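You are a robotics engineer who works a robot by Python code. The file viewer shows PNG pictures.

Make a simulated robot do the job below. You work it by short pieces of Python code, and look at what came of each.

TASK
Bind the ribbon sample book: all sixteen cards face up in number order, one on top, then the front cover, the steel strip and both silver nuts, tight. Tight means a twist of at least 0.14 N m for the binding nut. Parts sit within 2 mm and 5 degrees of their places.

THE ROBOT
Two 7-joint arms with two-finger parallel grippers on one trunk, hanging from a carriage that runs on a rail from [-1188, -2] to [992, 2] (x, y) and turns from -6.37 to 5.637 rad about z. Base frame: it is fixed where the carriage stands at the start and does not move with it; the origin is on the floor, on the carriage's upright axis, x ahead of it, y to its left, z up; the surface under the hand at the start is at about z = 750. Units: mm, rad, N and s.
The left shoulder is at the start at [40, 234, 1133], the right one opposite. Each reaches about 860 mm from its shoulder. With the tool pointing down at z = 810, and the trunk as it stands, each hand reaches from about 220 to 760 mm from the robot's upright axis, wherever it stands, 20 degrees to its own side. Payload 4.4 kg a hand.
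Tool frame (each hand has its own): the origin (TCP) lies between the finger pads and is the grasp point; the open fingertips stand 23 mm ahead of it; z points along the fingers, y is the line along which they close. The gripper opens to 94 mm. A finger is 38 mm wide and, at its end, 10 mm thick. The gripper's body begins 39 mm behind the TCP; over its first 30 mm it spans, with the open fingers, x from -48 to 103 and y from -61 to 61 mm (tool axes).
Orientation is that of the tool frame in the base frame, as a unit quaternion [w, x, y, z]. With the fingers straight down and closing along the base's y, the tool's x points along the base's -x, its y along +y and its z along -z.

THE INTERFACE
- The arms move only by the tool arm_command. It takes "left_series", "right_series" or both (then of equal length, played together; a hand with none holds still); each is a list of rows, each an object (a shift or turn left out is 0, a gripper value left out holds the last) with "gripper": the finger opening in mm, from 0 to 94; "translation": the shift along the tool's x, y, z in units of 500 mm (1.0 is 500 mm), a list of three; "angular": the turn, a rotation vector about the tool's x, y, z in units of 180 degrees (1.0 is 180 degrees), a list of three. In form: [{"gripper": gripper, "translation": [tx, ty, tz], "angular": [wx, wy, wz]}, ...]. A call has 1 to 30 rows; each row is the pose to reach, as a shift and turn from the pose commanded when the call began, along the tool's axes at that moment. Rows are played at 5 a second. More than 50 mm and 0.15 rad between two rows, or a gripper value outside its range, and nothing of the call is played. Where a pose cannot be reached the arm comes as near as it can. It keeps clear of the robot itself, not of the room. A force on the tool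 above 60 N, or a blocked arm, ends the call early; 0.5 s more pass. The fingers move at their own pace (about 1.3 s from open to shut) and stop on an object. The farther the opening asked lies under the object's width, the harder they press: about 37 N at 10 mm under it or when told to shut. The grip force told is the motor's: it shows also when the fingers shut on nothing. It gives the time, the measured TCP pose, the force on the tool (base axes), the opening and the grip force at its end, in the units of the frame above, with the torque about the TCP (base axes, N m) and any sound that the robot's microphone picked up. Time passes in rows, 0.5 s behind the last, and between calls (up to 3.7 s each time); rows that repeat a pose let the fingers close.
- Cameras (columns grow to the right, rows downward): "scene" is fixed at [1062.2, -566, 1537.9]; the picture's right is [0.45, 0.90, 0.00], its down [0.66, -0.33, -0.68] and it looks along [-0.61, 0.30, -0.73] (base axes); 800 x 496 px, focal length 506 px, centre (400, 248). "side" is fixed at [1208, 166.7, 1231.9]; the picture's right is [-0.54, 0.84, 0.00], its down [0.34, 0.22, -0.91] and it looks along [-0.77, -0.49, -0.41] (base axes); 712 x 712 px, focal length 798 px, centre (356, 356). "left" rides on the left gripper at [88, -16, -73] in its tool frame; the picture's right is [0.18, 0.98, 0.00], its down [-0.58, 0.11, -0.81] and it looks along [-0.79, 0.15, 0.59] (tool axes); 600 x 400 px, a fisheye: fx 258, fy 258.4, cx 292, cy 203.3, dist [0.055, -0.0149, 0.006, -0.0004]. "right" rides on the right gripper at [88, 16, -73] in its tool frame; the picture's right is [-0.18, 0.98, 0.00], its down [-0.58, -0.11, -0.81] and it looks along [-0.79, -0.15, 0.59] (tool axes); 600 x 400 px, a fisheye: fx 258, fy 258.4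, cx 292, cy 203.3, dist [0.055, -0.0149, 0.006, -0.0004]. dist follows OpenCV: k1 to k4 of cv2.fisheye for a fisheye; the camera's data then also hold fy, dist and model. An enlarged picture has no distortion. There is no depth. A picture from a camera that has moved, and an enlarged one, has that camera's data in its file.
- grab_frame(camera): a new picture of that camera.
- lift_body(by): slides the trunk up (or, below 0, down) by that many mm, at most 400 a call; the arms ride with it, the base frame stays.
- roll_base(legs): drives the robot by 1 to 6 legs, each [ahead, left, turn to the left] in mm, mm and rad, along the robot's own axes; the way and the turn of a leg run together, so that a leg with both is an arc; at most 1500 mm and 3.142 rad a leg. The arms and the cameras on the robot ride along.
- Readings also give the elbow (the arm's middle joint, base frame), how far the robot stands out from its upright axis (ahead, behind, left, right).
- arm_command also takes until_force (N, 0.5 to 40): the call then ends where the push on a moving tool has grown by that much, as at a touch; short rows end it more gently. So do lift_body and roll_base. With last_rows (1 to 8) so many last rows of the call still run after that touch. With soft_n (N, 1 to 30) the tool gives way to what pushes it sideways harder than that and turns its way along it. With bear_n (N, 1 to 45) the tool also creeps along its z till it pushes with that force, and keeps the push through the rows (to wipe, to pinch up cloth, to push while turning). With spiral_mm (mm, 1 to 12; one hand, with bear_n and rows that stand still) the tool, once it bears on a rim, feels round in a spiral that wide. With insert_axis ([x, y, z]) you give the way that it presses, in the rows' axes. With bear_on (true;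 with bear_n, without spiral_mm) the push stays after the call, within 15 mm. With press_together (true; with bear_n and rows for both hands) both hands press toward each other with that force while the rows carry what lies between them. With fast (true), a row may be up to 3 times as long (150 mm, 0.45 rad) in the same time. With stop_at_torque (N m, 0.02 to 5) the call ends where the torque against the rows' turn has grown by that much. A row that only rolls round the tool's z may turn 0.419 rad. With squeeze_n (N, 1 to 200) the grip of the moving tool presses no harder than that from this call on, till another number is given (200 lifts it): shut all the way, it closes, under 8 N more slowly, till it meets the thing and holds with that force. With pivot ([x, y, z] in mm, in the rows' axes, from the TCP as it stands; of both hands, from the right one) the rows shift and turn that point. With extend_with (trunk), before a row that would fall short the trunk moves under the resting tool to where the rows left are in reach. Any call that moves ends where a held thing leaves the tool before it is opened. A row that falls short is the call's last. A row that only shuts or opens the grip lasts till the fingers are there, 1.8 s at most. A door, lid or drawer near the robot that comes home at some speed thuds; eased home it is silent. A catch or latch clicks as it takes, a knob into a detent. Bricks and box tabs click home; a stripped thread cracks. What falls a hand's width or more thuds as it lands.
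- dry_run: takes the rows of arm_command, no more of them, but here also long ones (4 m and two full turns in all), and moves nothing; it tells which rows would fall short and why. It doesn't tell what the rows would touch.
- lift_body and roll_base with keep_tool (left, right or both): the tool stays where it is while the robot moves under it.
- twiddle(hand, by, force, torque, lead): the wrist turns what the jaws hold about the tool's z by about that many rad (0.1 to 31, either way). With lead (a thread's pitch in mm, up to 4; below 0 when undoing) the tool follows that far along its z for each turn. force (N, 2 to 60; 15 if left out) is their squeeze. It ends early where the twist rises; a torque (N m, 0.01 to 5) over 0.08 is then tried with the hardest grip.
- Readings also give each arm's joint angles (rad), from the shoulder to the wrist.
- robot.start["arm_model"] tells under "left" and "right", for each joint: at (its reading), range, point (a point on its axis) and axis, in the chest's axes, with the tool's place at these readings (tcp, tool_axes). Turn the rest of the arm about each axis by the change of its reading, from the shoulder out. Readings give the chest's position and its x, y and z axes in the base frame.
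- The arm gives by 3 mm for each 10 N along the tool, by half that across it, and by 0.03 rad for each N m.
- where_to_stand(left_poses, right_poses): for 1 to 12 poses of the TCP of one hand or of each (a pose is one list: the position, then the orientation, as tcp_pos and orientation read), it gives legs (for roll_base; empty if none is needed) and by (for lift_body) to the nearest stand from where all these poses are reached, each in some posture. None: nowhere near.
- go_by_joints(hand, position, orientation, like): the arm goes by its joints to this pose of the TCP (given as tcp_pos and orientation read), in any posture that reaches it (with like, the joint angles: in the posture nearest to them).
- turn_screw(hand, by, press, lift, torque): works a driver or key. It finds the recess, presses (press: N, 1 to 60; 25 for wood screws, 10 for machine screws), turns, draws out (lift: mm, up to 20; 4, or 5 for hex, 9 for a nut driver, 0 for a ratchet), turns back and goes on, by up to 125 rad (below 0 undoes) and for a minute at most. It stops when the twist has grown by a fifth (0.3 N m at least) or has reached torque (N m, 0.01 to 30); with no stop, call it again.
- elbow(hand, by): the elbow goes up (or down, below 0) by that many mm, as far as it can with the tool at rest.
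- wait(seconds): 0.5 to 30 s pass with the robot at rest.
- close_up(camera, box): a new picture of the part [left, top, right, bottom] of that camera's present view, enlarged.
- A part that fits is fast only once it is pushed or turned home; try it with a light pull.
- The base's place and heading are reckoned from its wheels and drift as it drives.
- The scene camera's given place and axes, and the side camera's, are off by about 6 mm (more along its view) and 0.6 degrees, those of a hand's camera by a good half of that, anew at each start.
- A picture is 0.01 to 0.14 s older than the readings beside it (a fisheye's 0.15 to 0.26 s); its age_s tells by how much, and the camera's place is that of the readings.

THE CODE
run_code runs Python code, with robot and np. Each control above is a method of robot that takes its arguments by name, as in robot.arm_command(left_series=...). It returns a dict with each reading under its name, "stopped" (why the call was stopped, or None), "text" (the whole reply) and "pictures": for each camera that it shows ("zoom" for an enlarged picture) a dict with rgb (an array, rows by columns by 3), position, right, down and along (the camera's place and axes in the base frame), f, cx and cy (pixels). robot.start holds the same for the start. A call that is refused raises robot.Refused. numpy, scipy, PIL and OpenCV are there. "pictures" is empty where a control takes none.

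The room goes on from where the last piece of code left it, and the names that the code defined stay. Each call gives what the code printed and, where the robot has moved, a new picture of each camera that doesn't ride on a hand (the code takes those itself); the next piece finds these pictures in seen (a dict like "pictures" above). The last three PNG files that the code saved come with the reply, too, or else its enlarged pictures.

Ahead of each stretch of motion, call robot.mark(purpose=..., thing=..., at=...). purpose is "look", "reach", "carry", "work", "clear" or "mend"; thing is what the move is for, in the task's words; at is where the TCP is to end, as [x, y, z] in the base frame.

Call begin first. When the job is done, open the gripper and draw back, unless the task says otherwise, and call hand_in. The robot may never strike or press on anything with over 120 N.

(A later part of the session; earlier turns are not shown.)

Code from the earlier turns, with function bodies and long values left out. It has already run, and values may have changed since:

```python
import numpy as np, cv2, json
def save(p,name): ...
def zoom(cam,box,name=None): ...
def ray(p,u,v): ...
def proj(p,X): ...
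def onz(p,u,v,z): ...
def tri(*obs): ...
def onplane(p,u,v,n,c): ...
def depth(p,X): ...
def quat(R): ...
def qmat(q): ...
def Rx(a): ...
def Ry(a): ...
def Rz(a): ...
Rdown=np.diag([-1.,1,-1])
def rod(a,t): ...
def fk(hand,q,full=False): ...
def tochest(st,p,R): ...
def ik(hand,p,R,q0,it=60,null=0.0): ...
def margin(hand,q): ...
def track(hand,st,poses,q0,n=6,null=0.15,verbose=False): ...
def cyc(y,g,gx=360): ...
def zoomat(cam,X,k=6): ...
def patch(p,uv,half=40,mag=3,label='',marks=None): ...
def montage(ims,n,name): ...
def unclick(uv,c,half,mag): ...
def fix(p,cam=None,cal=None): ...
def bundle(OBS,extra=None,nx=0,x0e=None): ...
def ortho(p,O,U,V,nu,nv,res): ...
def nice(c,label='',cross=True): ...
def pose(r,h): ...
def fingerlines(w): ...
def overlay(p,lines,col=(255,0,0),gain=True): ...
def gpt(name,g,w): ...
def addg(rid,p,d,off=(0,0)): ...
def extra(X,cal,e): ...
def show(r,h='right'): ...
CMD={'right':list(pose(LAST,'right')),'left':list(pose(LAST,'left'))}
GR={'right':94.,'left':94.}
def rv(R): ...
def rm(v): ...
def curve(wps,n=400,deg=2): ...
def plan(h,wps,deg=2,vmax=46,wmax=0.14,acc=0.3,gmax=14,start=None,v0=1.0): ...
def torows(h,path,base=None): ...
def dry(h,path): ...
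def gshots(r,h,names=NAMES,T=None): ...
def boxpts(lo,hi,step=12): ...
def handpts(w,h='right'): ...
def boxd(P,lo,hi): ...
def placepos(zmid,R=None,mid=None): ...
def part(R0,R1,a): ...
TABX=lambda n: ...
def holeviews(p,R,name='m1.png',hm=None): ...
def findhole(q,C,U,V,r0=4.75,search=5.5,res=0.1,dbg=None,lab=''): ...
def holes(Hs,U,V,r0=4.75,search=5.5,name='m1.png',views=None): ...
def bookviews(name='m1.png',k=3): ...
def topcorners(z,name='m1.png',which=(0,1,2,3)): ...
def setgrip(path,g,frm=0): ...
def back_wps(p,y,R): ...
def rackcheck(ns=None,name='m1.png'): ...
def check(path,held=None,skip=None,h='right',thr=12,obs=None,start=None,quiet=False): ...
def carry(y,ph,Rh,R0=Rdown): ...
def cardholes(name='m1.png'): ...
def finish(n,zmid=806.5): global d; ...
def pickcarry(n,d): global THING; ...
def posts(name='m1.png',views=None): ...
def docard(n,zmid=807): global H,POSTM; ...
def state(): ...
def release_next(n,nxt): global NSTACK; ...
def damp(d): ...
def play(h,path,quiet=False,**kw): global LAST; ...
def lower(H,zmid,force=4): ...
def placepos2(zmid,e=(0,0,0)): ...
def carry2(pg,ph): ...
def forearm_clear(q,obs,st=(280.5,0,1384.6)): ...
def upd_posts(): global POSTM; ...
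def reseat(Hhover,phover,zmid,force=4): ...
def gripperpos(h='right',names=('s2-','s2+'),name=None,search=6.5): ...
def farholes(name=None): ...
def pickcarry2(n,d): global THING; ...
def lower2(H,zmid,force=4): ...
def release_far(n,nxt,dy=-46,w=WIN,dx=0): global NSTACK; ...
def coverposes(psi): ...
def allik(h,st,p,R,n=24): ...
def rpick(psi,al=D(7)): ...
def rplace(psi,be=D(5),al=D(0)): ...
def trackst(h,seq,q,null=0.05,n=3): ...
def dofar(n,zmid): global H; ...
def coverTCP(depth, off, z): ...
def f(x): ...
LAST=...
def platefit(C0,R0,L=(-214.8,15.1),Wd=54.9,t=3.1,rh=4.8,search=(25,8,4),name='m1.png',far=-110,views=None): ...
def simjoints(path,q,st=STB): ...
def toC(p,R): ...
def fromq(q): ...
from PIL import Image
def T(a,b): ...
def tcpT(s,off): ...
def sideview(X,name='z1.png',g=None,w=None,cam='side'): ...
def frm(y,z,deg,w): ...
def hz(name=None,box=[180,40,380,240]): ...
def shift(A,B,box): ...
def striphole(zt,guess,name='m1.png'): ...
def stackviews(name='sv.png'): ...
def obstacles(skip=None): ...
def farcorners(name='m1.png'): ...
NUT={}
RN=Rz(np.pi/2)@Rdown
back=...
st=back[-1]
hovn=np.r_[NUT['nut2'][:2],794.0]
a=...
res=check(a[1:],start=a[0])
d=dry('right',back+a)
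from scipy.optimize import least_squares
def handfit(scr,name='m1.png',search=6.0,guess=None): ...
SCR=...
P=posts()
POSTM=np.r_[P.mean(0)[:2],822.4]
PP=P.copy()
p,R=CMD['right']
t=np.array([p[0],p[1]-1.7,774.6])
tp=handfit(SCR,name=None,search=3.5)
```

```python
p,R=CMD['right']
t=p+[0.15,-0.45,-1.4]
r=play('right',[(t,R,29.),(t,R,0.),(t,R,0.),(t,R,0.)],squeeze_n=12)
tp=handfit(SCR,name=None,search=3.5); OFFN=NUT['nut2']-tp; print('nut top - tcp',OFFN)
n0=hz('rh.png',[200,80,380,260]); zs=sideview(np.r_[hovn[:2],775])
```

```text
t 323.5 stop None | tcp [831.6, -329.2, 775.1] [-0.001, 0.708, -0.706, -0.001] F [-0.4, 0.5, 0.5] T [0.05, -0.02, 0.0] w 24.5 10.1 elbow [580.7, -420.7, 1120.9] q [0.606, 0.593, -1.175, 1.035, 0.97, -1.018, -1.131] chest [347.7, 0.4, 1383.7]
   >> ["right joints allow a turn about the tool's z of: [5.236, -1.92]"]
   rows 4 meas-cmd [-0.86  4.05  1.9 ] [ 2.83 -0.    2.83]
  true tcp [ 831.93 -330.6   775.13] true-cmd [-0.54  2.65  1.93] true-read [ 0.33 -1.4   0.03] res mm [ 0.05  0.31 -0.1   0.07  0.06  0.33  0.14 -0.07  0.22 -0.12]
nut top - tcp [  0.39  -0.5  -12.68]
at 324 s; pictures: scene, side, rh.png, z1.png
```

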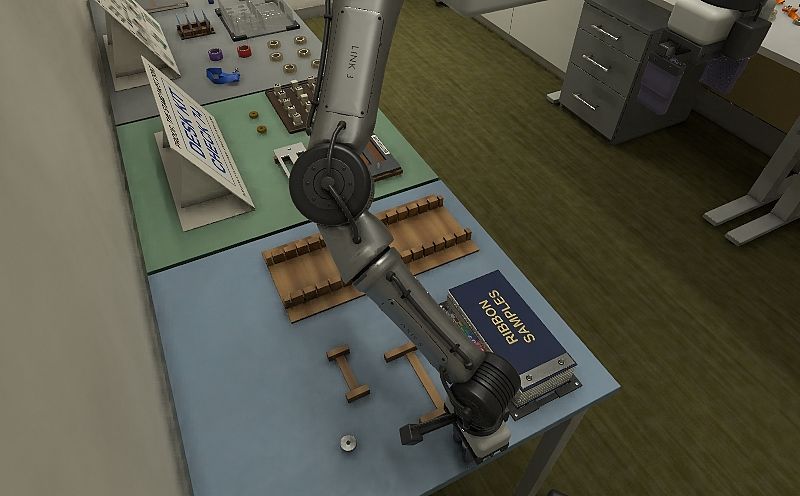

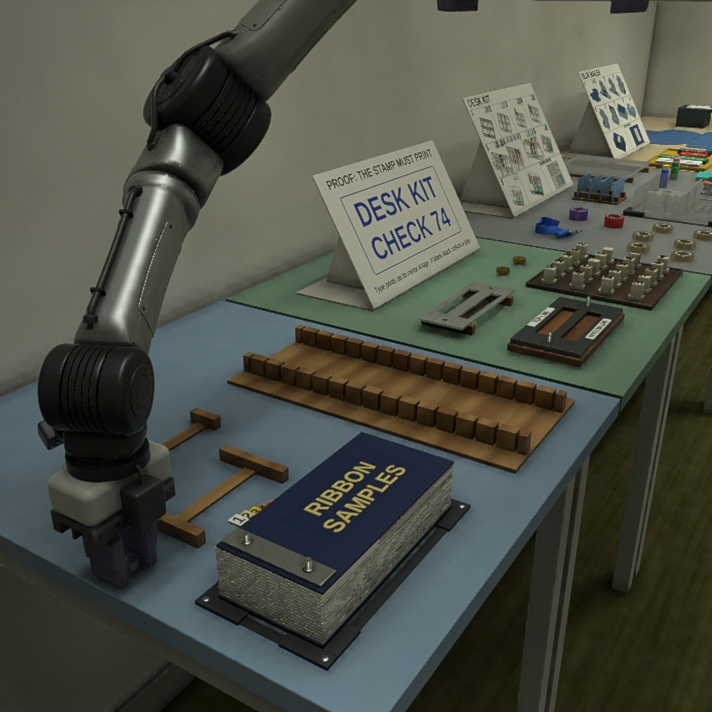

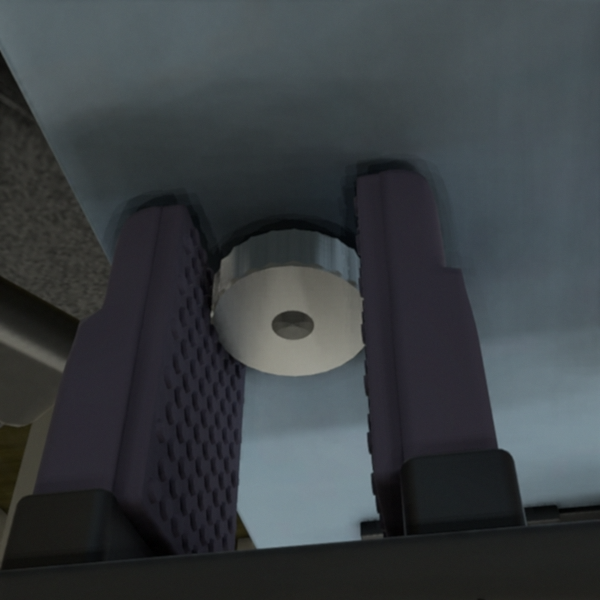

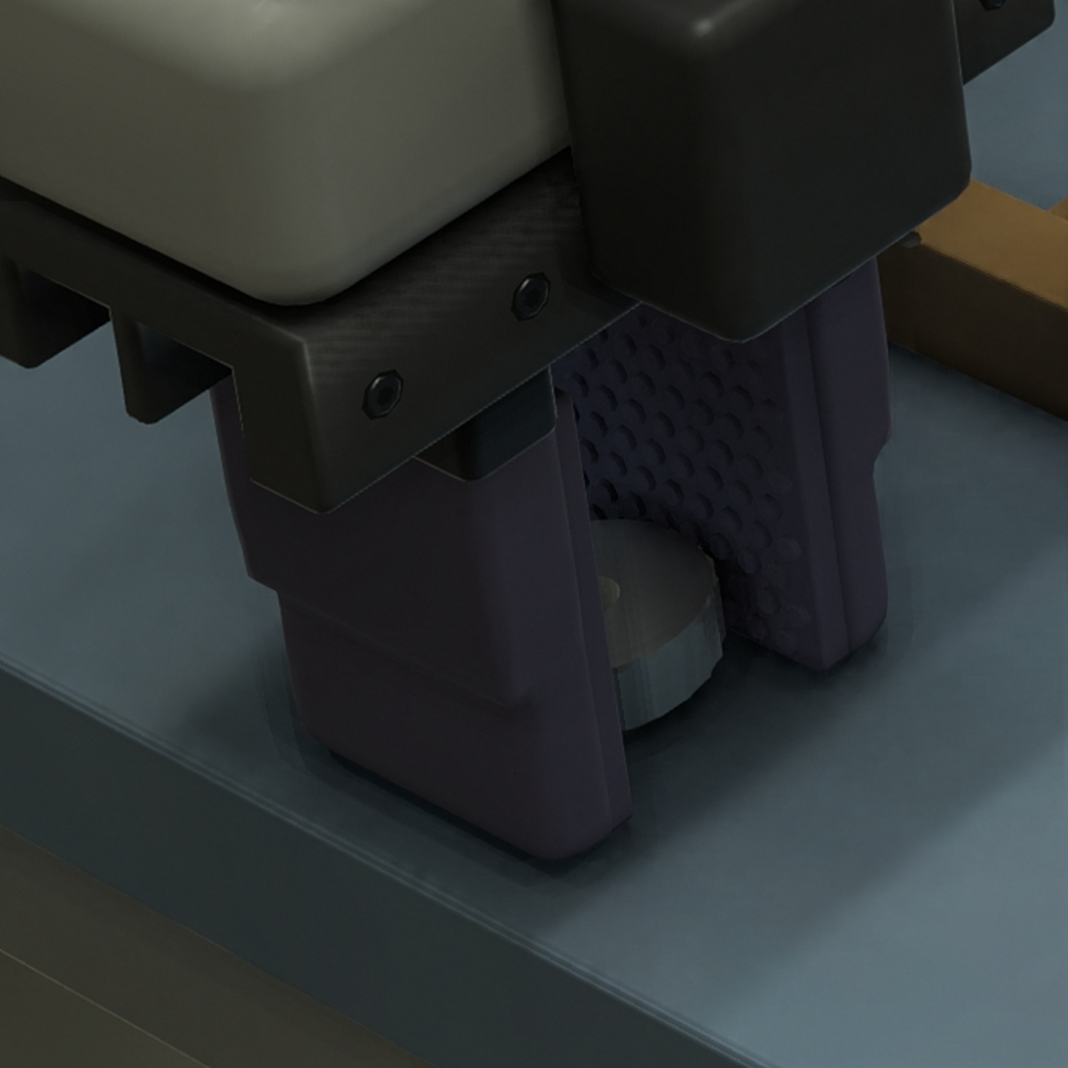

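```python
def nut_in_hand(q,ztop=12.7,name=None):
    """hand-camera zoom -> nut hole in tool coords (given its tool z), camera as stated"""
    p,R=pose(LAST,'right'); t=dict(q)
    for k in('right','down','along'): t[k]=R.T@np.array(q[k])
    t['position']=R.T@(np.array(q['position'])-p)
    im=cv2.cvtColor(q['rgb'],cv2.COLOR_RGB2GRAY)
    return t,im
t0,im=nut_in_hand(n0); print(t0['position'],t0['along'])
a0=onz(t0,292,312,14.0); a1=onz(t0,293.5,325,12.68); print('before',a0,'after',a1,'delta tool',a1-a0)
# side camera: right rim and hole edge
fs=fix(zs); X=NUT['nut2']
L=[]
for dy,col in((0,(255,0,0)),(1.5,(0,255,0))):
    pts=np.array([X+[-0.3,dy,0]+r_*np.array([np.cos(a_),np.sin(a_),0]) for r_ in(12.5,3.3) for a_ in np.linspace(0,6.283,40)])
    L.append((proj(fs,pts),col))
im=cv2.resize(np.clip(255*(zs['rgb']/255.)**0.5,0,255).astype(np.uint8),None,fx=4,fy=4,interpolation=cv2.INTER_CUBIC)
for uv,col in L:
    for u,v in uv: cv2.circle(im,(int(u*4),int(v*4)),2,col,-1)
Image.fromarray(im[1300:2050,1350:2100]).save('z1.png')
```

```text
[ 87.75  16.85 -72.25] [-0.79 -0.15  0.59]
before [ 0.36 -1.98 14.  ] after [-1.25 -2.05 12.68] delta tool [-1.61 -0.07 -1.32]
at 324 s; pictures: z1.png
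```

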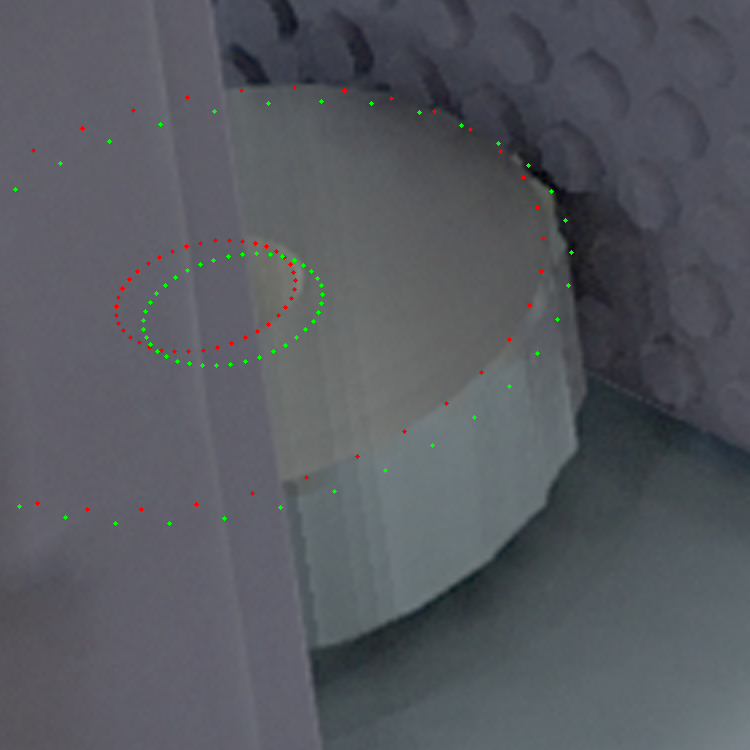

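```python
p,R=CMD['right']
def nutpts(zb=24.1): return np.array([[13*np.cos(a_),13*np.sin(a_),z] for a_ in np.linspace(0,6.28,16) for z in(12.7,zb)]+[[0,0,zb]])
hov=np.array([PP[1][0]+0.8,PP[1][1]+0.5-2.4,849.5])
c=plan('right',[(p+[0,0,50],RN,None,0.7),(np.array([826,-290,884.]),RN),(hov+[3,-14,36],RN,None,0.8),(hov+[0,0,16],RN,None,0.4),(hov,RN,None,0.2)],acc=0.22)
o=obstacles(); o.pop('nut2')
res=check(c,nutpts(),obs=o); d=dry('right',c); print(d); print([np.round(x[0]).tolist() for x in c])
if 'every row is in reach' in d and all(v[0]>2.5 or k[1]=='table' for k,v in res.items()):
    robot.mark(purpose='carry',thing='silver nut',at=[float(PP[1][0]),float(PP[1][1]),845.])
    r=play('right',c)
    tp=handfit(SCR,name=None,search=3.5); print('nut bottom - post tip',tp+[0,-0.5,-24.1]-PP[1])
    zs=sideview(PP[1]+[0,0,15]); n1=hz('rh.png',[200,80,380,260])
```

```text
rows 11 reach 543..635 {('fing', 'table'): (1.2, 0), ('held', 'table'): (0.1, 0), ('fing', 'post2'): (4.1, 10), ('held', 'post2'): (3.0, 10)}
every row is in reach
[[832.0, -333.0, 779.0], [832.0, -332.0, 795.0], [832.0, -328.0, 819.0], [830.0, -314.0, 850.0], [825.0, -283.0, 875.0], [818.0, -243.0, 884.0], [812.0, -204.0, 885.0], [806.0, -170.0, 882.0], [802.0, -150.0, 871.0], [801.0, -146.0, 856.0], [801.0, -146.0, 850.0]]
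t 326.1 stop None | tcp [799.5, -141.8, 850.8] [-0.001, 0.708, -0.706, -0.001] F [0.4, 0.0, -0.6] T [0.0, -0.01, 0.0] w 24.5 11.1 elbow [599.3, -379.1, 1111.1] q [0.639, 0.473, -1.25, 1.461, 0.778, -1.332, -0.637] chest [347.7, 0.4, 1383.5]
   >> ["right joints allow a turn about the tool's z of: [4.538, -2.618]"]
   rows 11 meas-cmd [-1.87  3.99  1.3 ] [ 2.83 -0.    2.83]
  true tcp [ 800.16 -143.54  851.46] true-cmd [-1.22  2.25  1.96] true-read [ 0.66 -1.74  0.66] res mm [ 0.02  0.21 -0.12  0.17  0.55  1.85  0.09 -0.23  0.14 -0.06]
nut bottom - post tip [-0.42 -0.15  5.03]
at 326 s; pictures: scene, side, z1.png, rh.png
```

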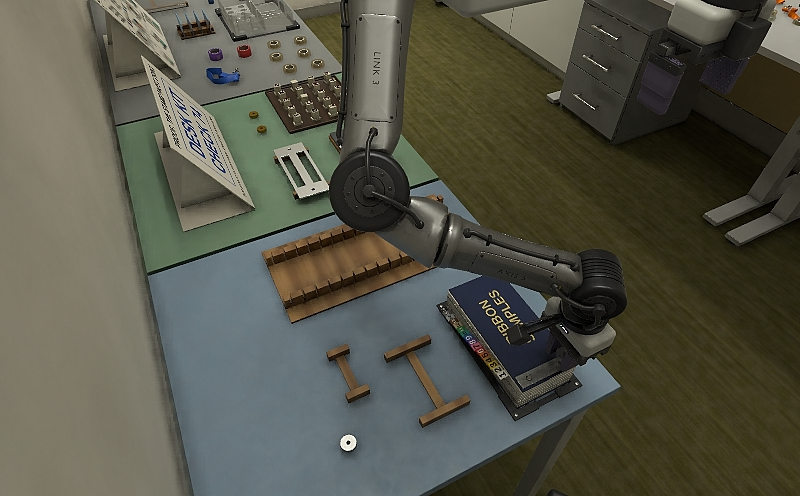

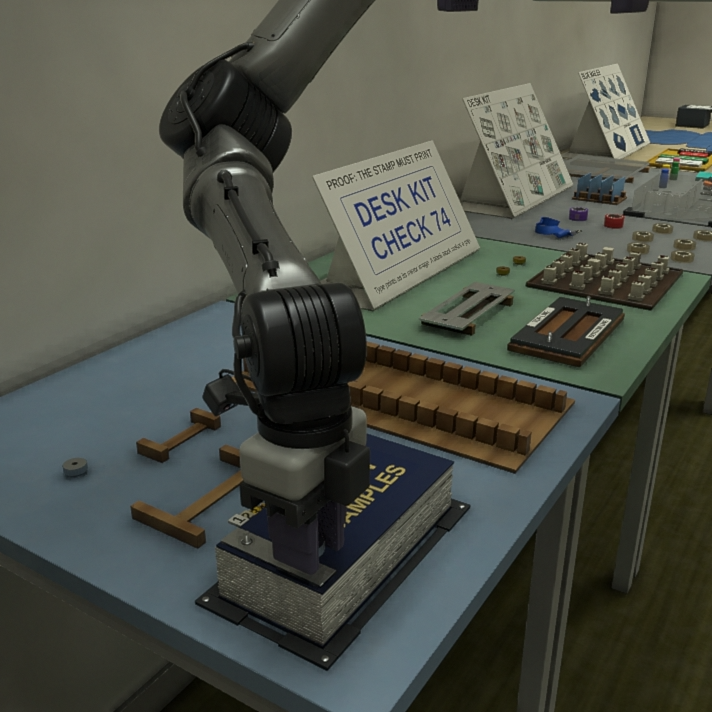

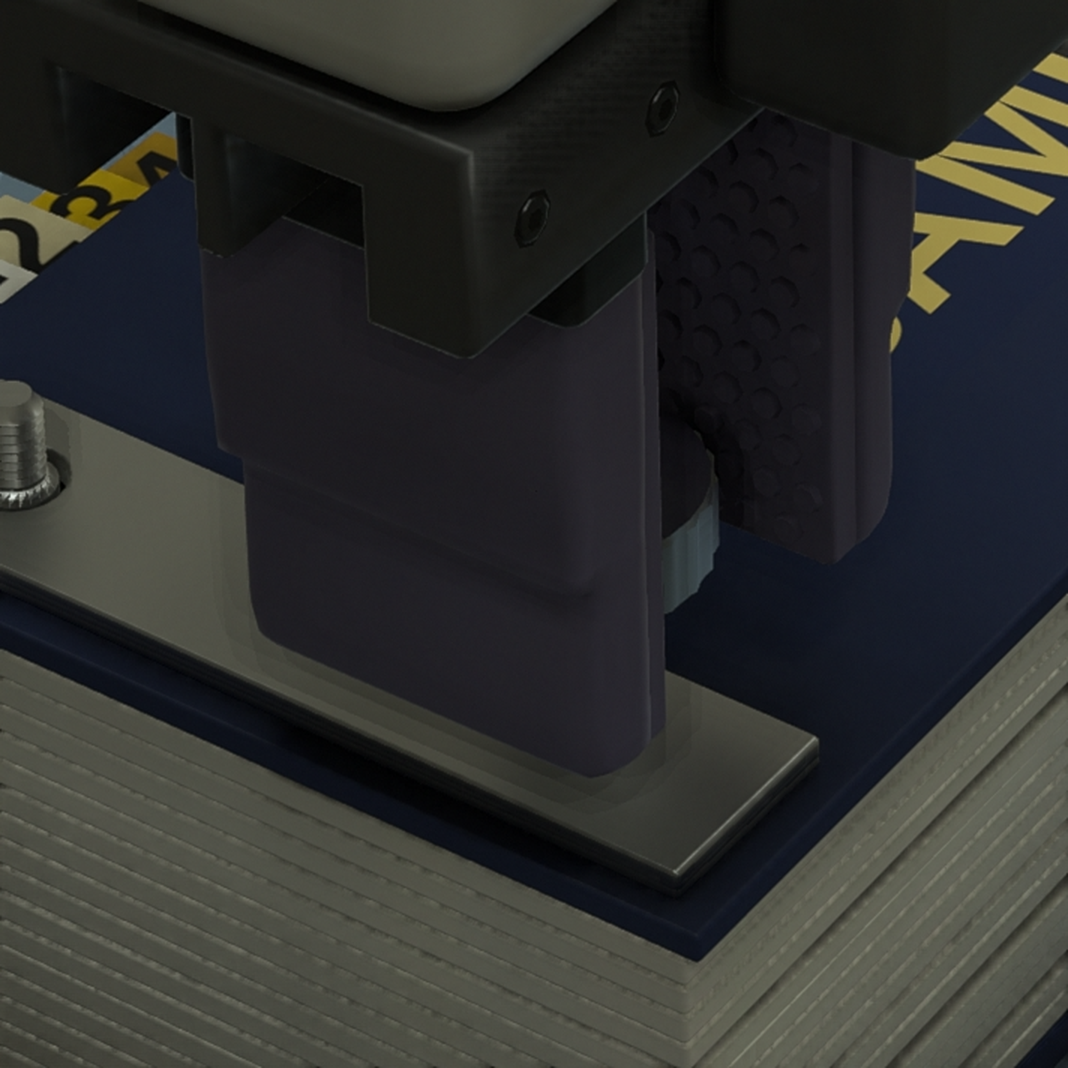

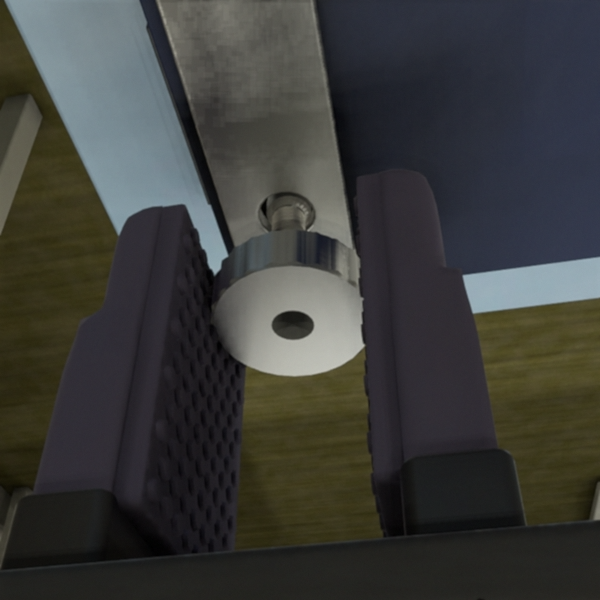

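```python
p,R=CMD['right']
t=p+[0.3,0.1,0]
r=play('right',[(t+[0,0,-k],R,0.) for k in(2,4,5,6,7,8,9,10)],until_force=3)
tp=handfit(SCR,name=None,search=3.5); print('nut bottom - post tip',tp+[0,-0.5,-24.1]-PP[1])
n2=hz('rh.png',[200,80,380,260])
```

```text
t 328.3 stop stopped in row 8 (right hand): the force on the tool changed by as much as was asked; the commanded pose now lies on the row's line, as far along as the tool got | tcp [800.6, -141.7, 842.0] [-0.001, 0.708, -0.706, 0.0] F [1.5, -0.7, -1.4] T [0.0, -0.04, 0.0] w 24.5 11.1 elbow [599.3, -377.8, 1110.2] q [0.634, 0.463, -1.251, 1.431, 0.773, -1.309, -0.646] chest [347.8, 0.4, 1383.5]
   >> ["right joints allow a turn about the tool's z of: [4.538, -2.618]", "stopped in row 8 (right hand): the force on the tool changed by as much as was asked; the commanded pose now lies on the row's line, as far along as the tool got"]
  true tcp [ 800.66 -143.31  841.89] true-cmd [-1.02  2.38 -0.11] true-read [ 0.06 -1.61 -0.11] res mm [-0.15  0.31  0.07  0.02  1.05  1.05  0.66 -0.01  0.72 -0.12]
nut bottom - post tip [ 0.08  0.08 -4.55]
at 328 s; pictures: scene, side, rh.png
```

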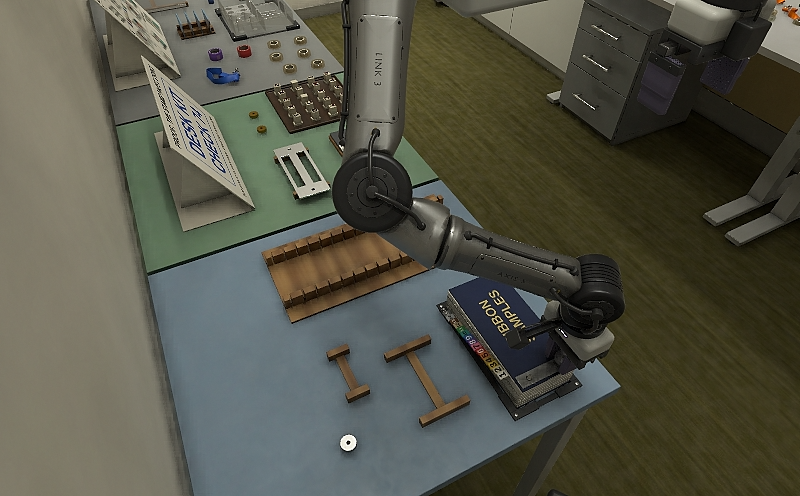

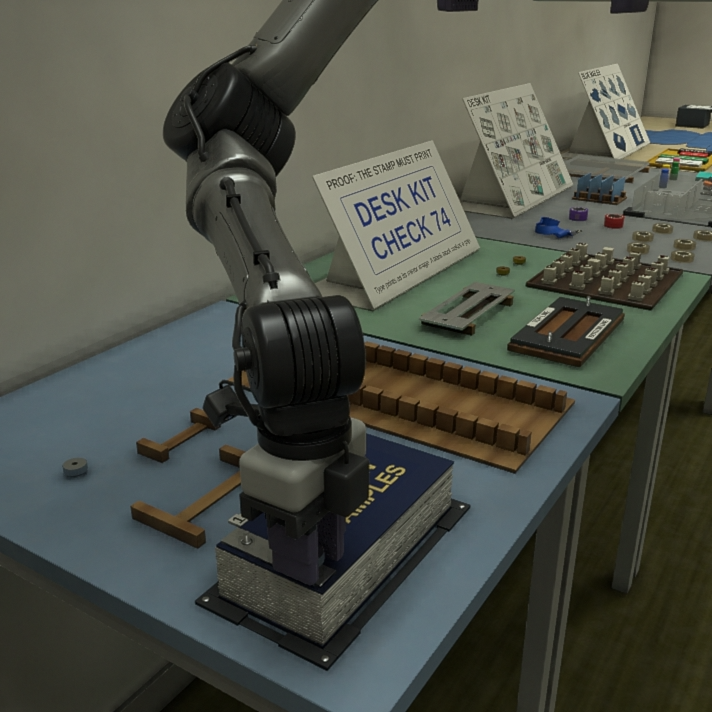

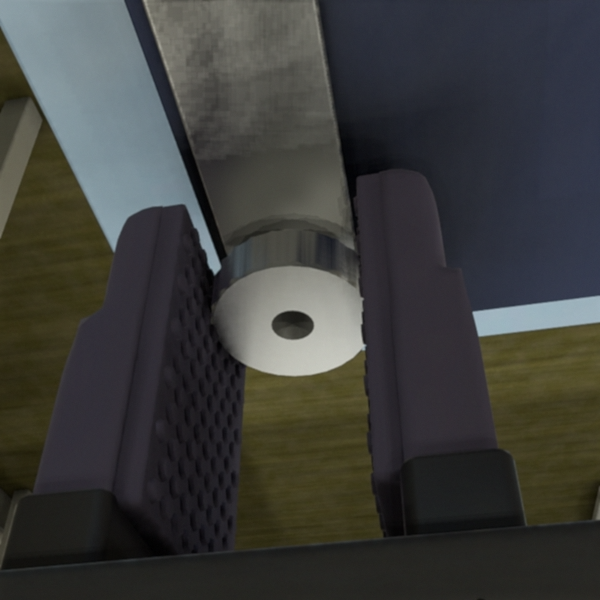

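```python
def firstturn(total=4.2,n=12,bear=3,piv=(0.4,0,0)):
    global LAST
    rows=[{'gripper':0,'translation':[0,0,0],'angular':[0,0,k*total/n/np.pi]} for k in range(1,n+1)]
    r=robot.arm_command(right_series=rows,bear_n=bear,stop_at_torque=0.1,pivot=list(piv))
    LAST=r; CMD['right']=list(pose(r,'right')); GR['right']=0.; show(r,'right'); return r
robot.mark(purpose='work',thing='silver nut',at=[float(PP[1][0]),float(PP[1][1]),836.2])
r=firstturn()
print(r['text'][-400:])
n3=hz('rh.png',[200,80,380,260]); zs=sideview(PP[1]+[0,0,15]); zc=sideview(PP[1]+[0,0,15],'z2.png',cam='scene')
```

```text
t 331.3 stop None | tcp [800.9, -142.9, 840.4] [0.001, 0.967, 0.254, 0.002] F [-0.5, 0.9, 3.9] T [0.04, 0.01, 0.03] w 24.0 10.2 elbow [479.2, -181.4, 1022.4] q [0.161, -0.133, -0.101, 1.431, -0.115, -1.602, 2.738] chest [348.0, 0.3, 1383.5]
   >> ["right joints allow a turn about the tool's z of: [0.175, -6.283]"]
161, -0.133, -0.101, 1.431, -0.115, -1.602, 2.738]
right_elbow: [479.2, -181.4, 1022.4]
right joints allow a turn about the tool's z of: [0.175, -6.283]
trunk travel left (down, up): [-521.0, 249.0]
robot x, y, heading: [343.1, 1.1, -0.011]
stands out: [566.0, 94.0, 357.0, 299.0]
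chest position: [348.0, 0.3, 1383.5]
chest axes: [[1.0, -0.009, 0.0003], [0.009, 1.0, -0.0001], [-0.0003, 0.0001, 1.0]]
at 331 s; pictures: scene, side, rh.png, z1.png, z2.png
```

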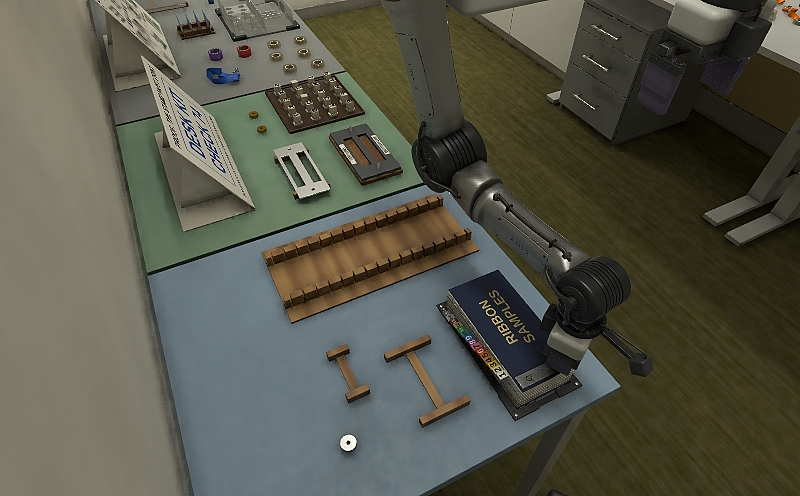

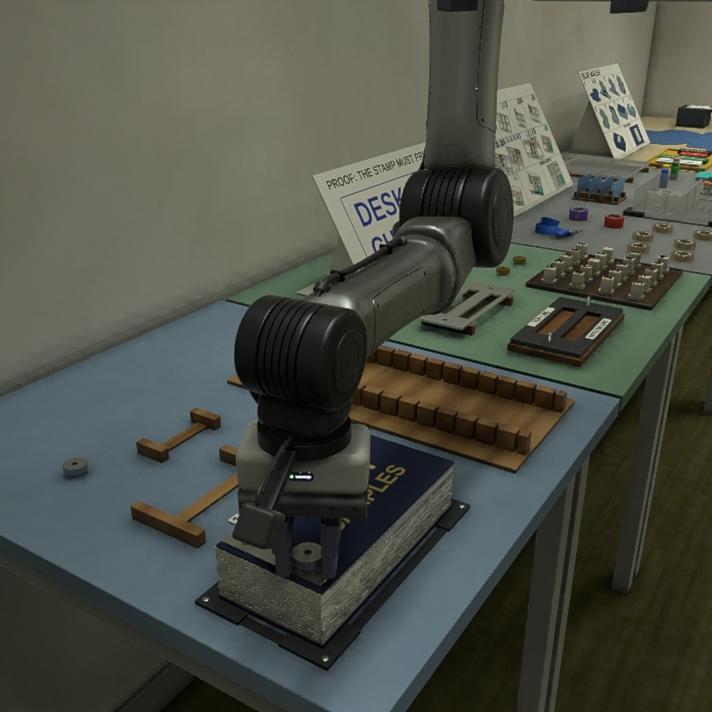

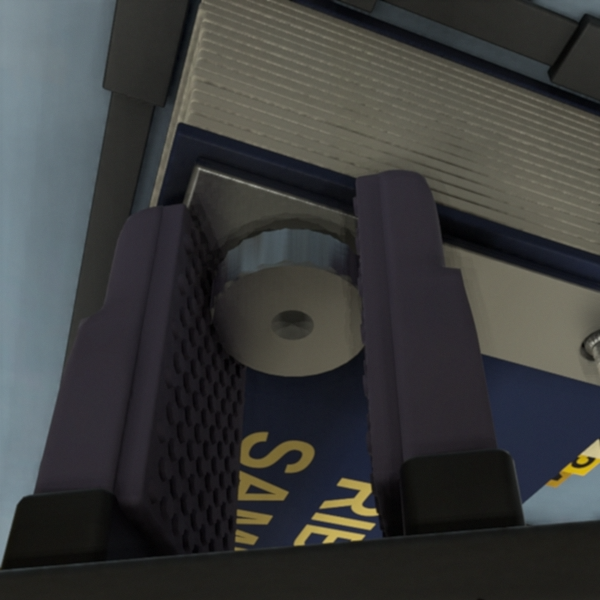

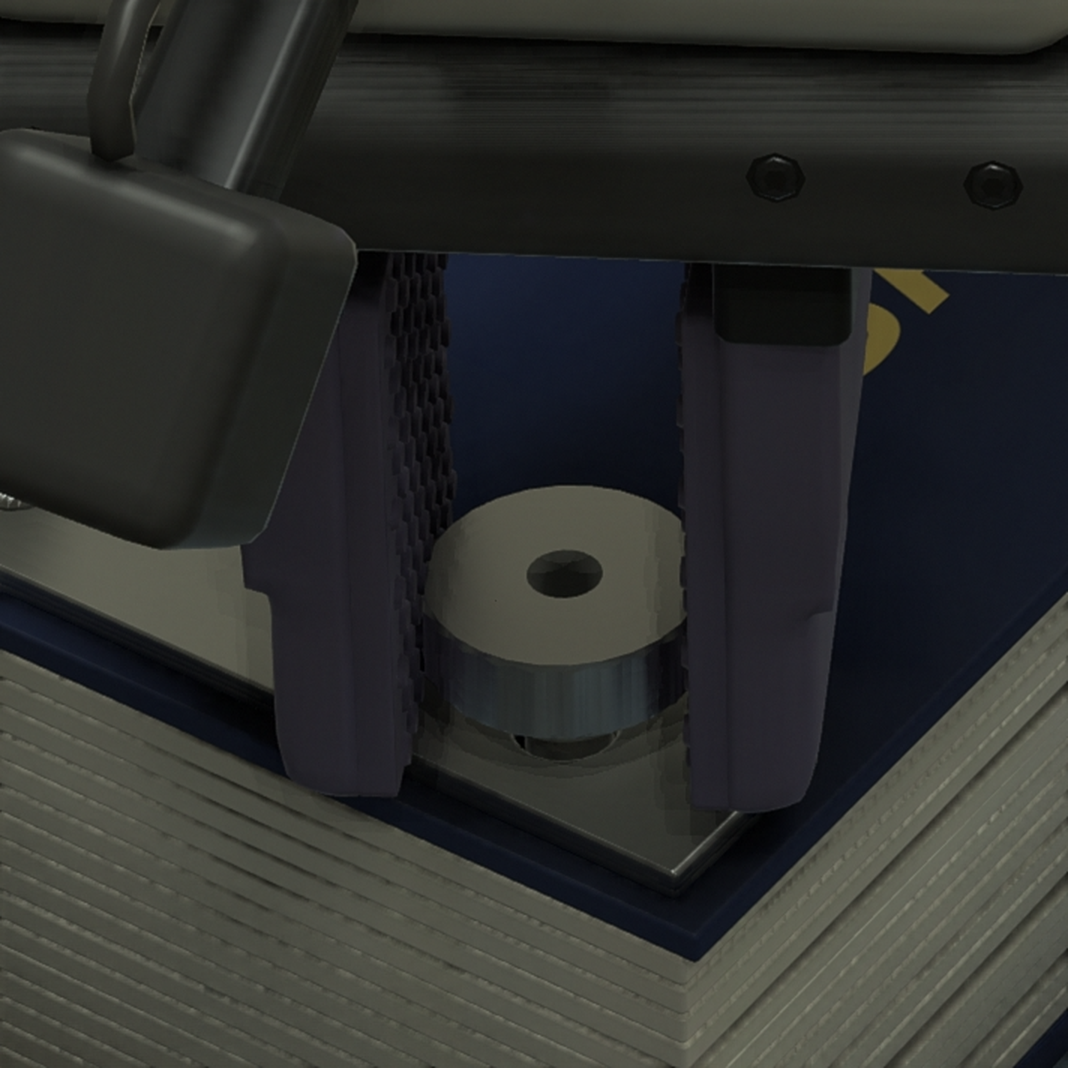

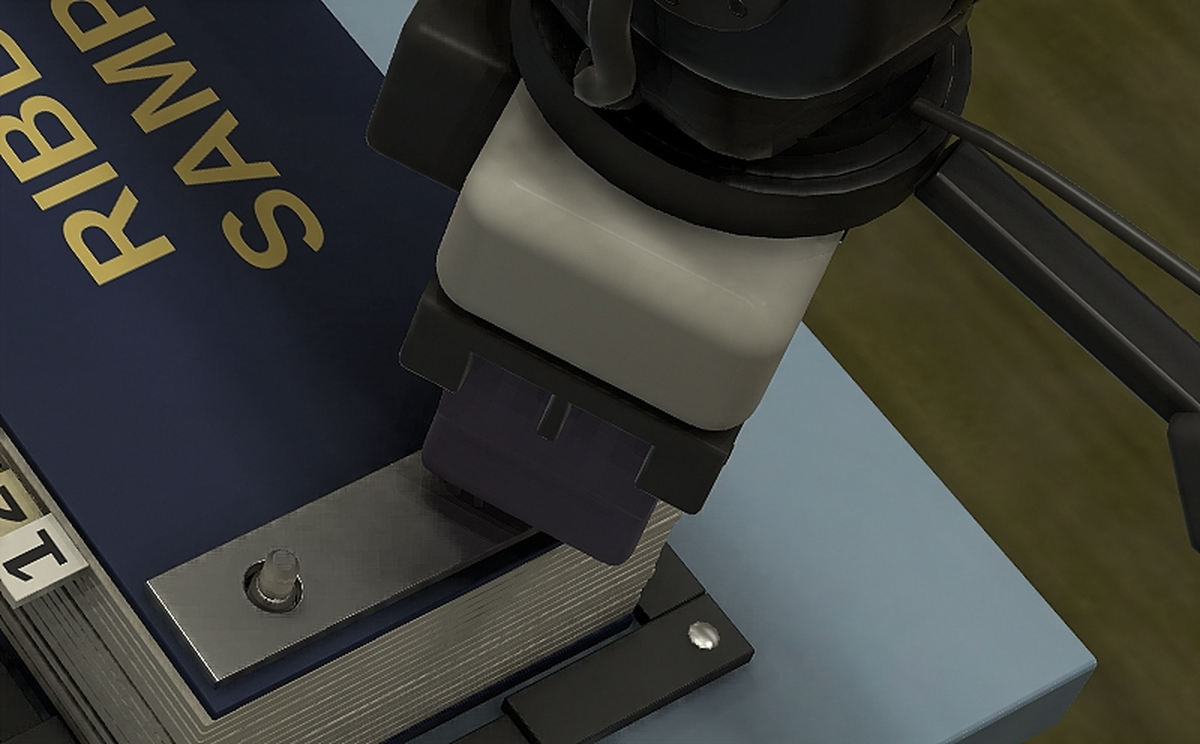

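```python
print(r['text'][:700])
def nuttop(P,z0,cam='side'):
    q=zoomat(cam,np.r_[P[:2],z0]); uv,r_,e=findhole(q,np.r_[P[:2],z0],[0,1,0],[1,0,0],3.3,3.0)
    o,d=ray(fix(q),*uv); t=((P[:2]-o[:2])@d[:2])/(d[:2]@d[:2]); X=o+t*d
    print(' nut top',X,'lateral',X[:2]-P[:2],'r',round(r_,2),round(e,2)); return X[2]
zt=nuttop(PP[1],828.5); print('bottom',zt-11.45,'tcp-top',r['right_tcp_pos'][2]-zt)
P1=holes([PP[0]],[0,1,0],[1,0,0],r0=1.95,search=2.0,name=None)
```

```text
clock: 331.3
left_tcp_pos: [725.6, -18.3, 1245.1]
left_orientation: [0.0, 0.004, 1.0, 0.0]
left_wrist_force: [0.1, 0.4, 0.4]
left_wrist_torque: [-0.02, 0.06, -0.03]
left_gripper_width: 93.6
left_gripper_force: 0.0
left_joint angles: [1.239, 0.206, -1.162, 2.04, 1.412, -2.011, 1.731]
left_elbow: [743.5, 281.5, 1274.4]
right_tcp_pos: [800.9, -142.9, 840.4]
right_orientation: [0.001, 0.967, 0.254, 0.002]
right_wrist_force: [-0.5, 0.9, 3.9]
right_wrist_torque: [0.04, 0.01, 0.03]
right_gripper_width: 24.0
right_gripper_force: 10.2
right_joint angles: [0.161, -0.133, -0.101, 1.431, -0.115, -1.602, 2.738]
right_elbow: [479.2, -181.4, 1022.4]
right joints allow a turn about the tool's z of: [0.175, 
 nut top [ 800.68 -144.04  828.76] lateral [ 0.11 -0.14] r 3.32 0.02
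bottom 817.3057991224372 tcp-top 11.644200877562753
  hole [ 800.   -207.23  821.55] gap 0.61 [2.   0.09 1.84 0.22]
at 331 s; pictures: 815_zoom.png, 816_zoom.png, 817_zoom.png
```

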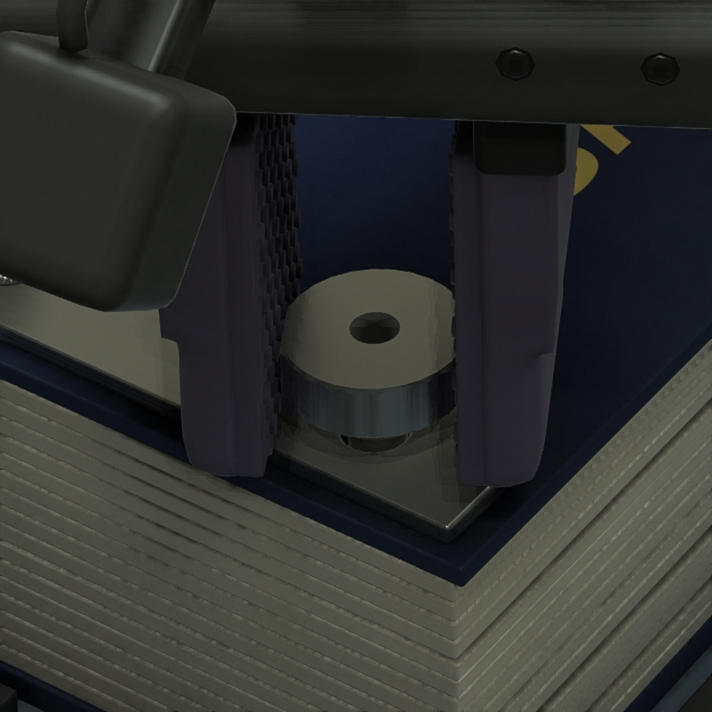

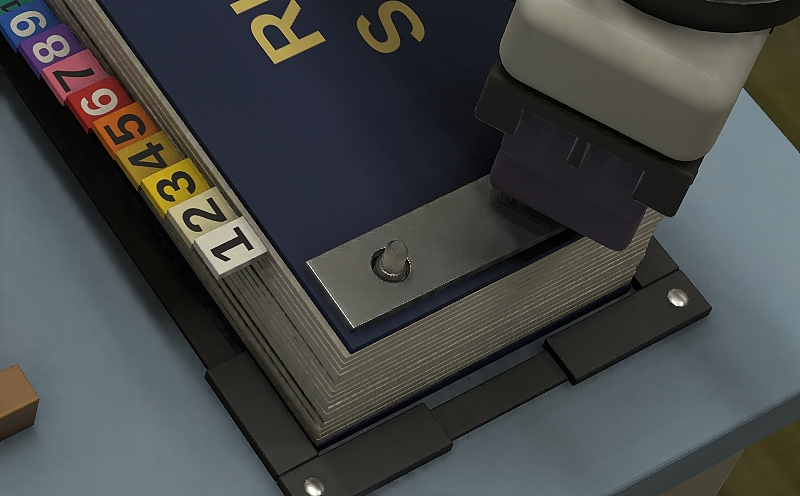

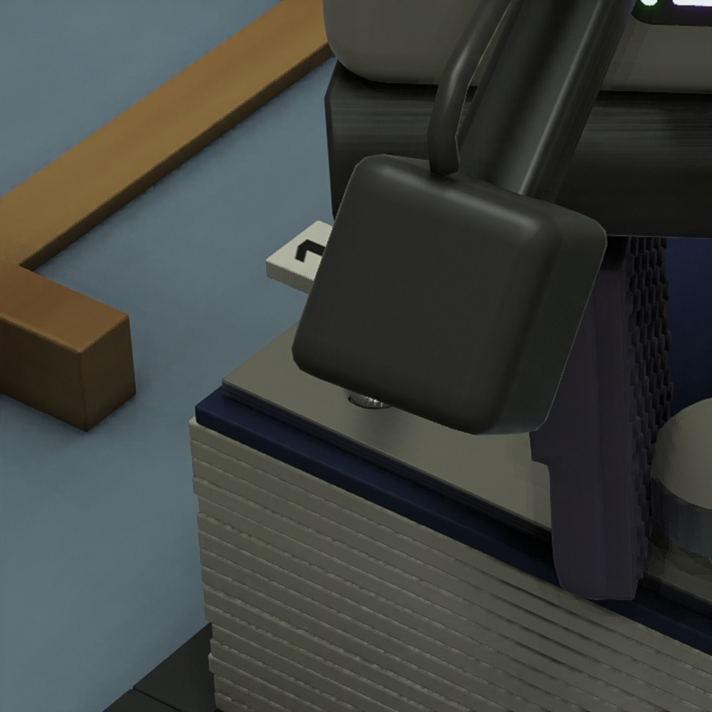

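```python
r=robot.twiddle(hand='right',by=31,force=12,torque=0.22,lead=0.85)
LAST=r; CMD['right']=list(pose(r,'right')); GR['right']=r['right_gripper_width']
show(r,'right'); print(r['text'][-700:])
n3=hz('rh.png',[200,80,380,260]); zs=sideview(PP[1]+[0,0,5]); zc=sideview(PP[1]+[0,0,5],'z2.png',cam='scene')
```

```text
t 394.9 stop None | tcp [800.1, -143.4, 836.9] [0.001, 0.945, 0.327, 0.0] F [0.4, -0.2, 0.0] T [0.01, 0.02, -0.01] w 37.5 0.1 elbow [478.9, -194.2, 1020.3] q [0.166, -0.103, -0.136, 1.415, -0.082, -1.597, 2.616] chest [347.7, 0.3, 1383.6]
   >> ['fingers rolled: 15.533', 'strokes: 6']
6, -1.162, 2.04, 1.412, -2.011, 1.731]
left_elbow: [743.5, 281.5, 1274.4]
right_tcp_pos: [800.1, -143.4, 836.9]
right_orientation: [0.001, 0.945, 0.327, 0.0]
right_wrist_force: [0.4, -0.2, 0.0]
right_mean force: [0.36, -0.14, 0.0]
right_wrist_torque: [0.01, 0.02, -0.01]
right_gripper_width: 37.5
right_gripper_force: 0.1
right_joint angles: [0.166, -0.103, -0.136, 1.415, -0.082, -1.597, 2.616]
right_elbow: [478.9, -194.2, 1020.3]
trunk travel left (down, up): [-520.0, 250.0]
robot x, y, heading: [343.1, 1.1, -0.011]
stands out: [561.0, 94.0, 357.0, 297.0]
chest position: [347.7, 0.3, 1383.6]
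chest axes: [[1.0, -0.009, 0.0], [0.009, 1.0, 0.0], [0.0, 0.0, 1.0]]
fingers rolled: 15.533
strokes: 6
at 395 s; pictures: scene, side, rh.png, z1.png, z2.png
```

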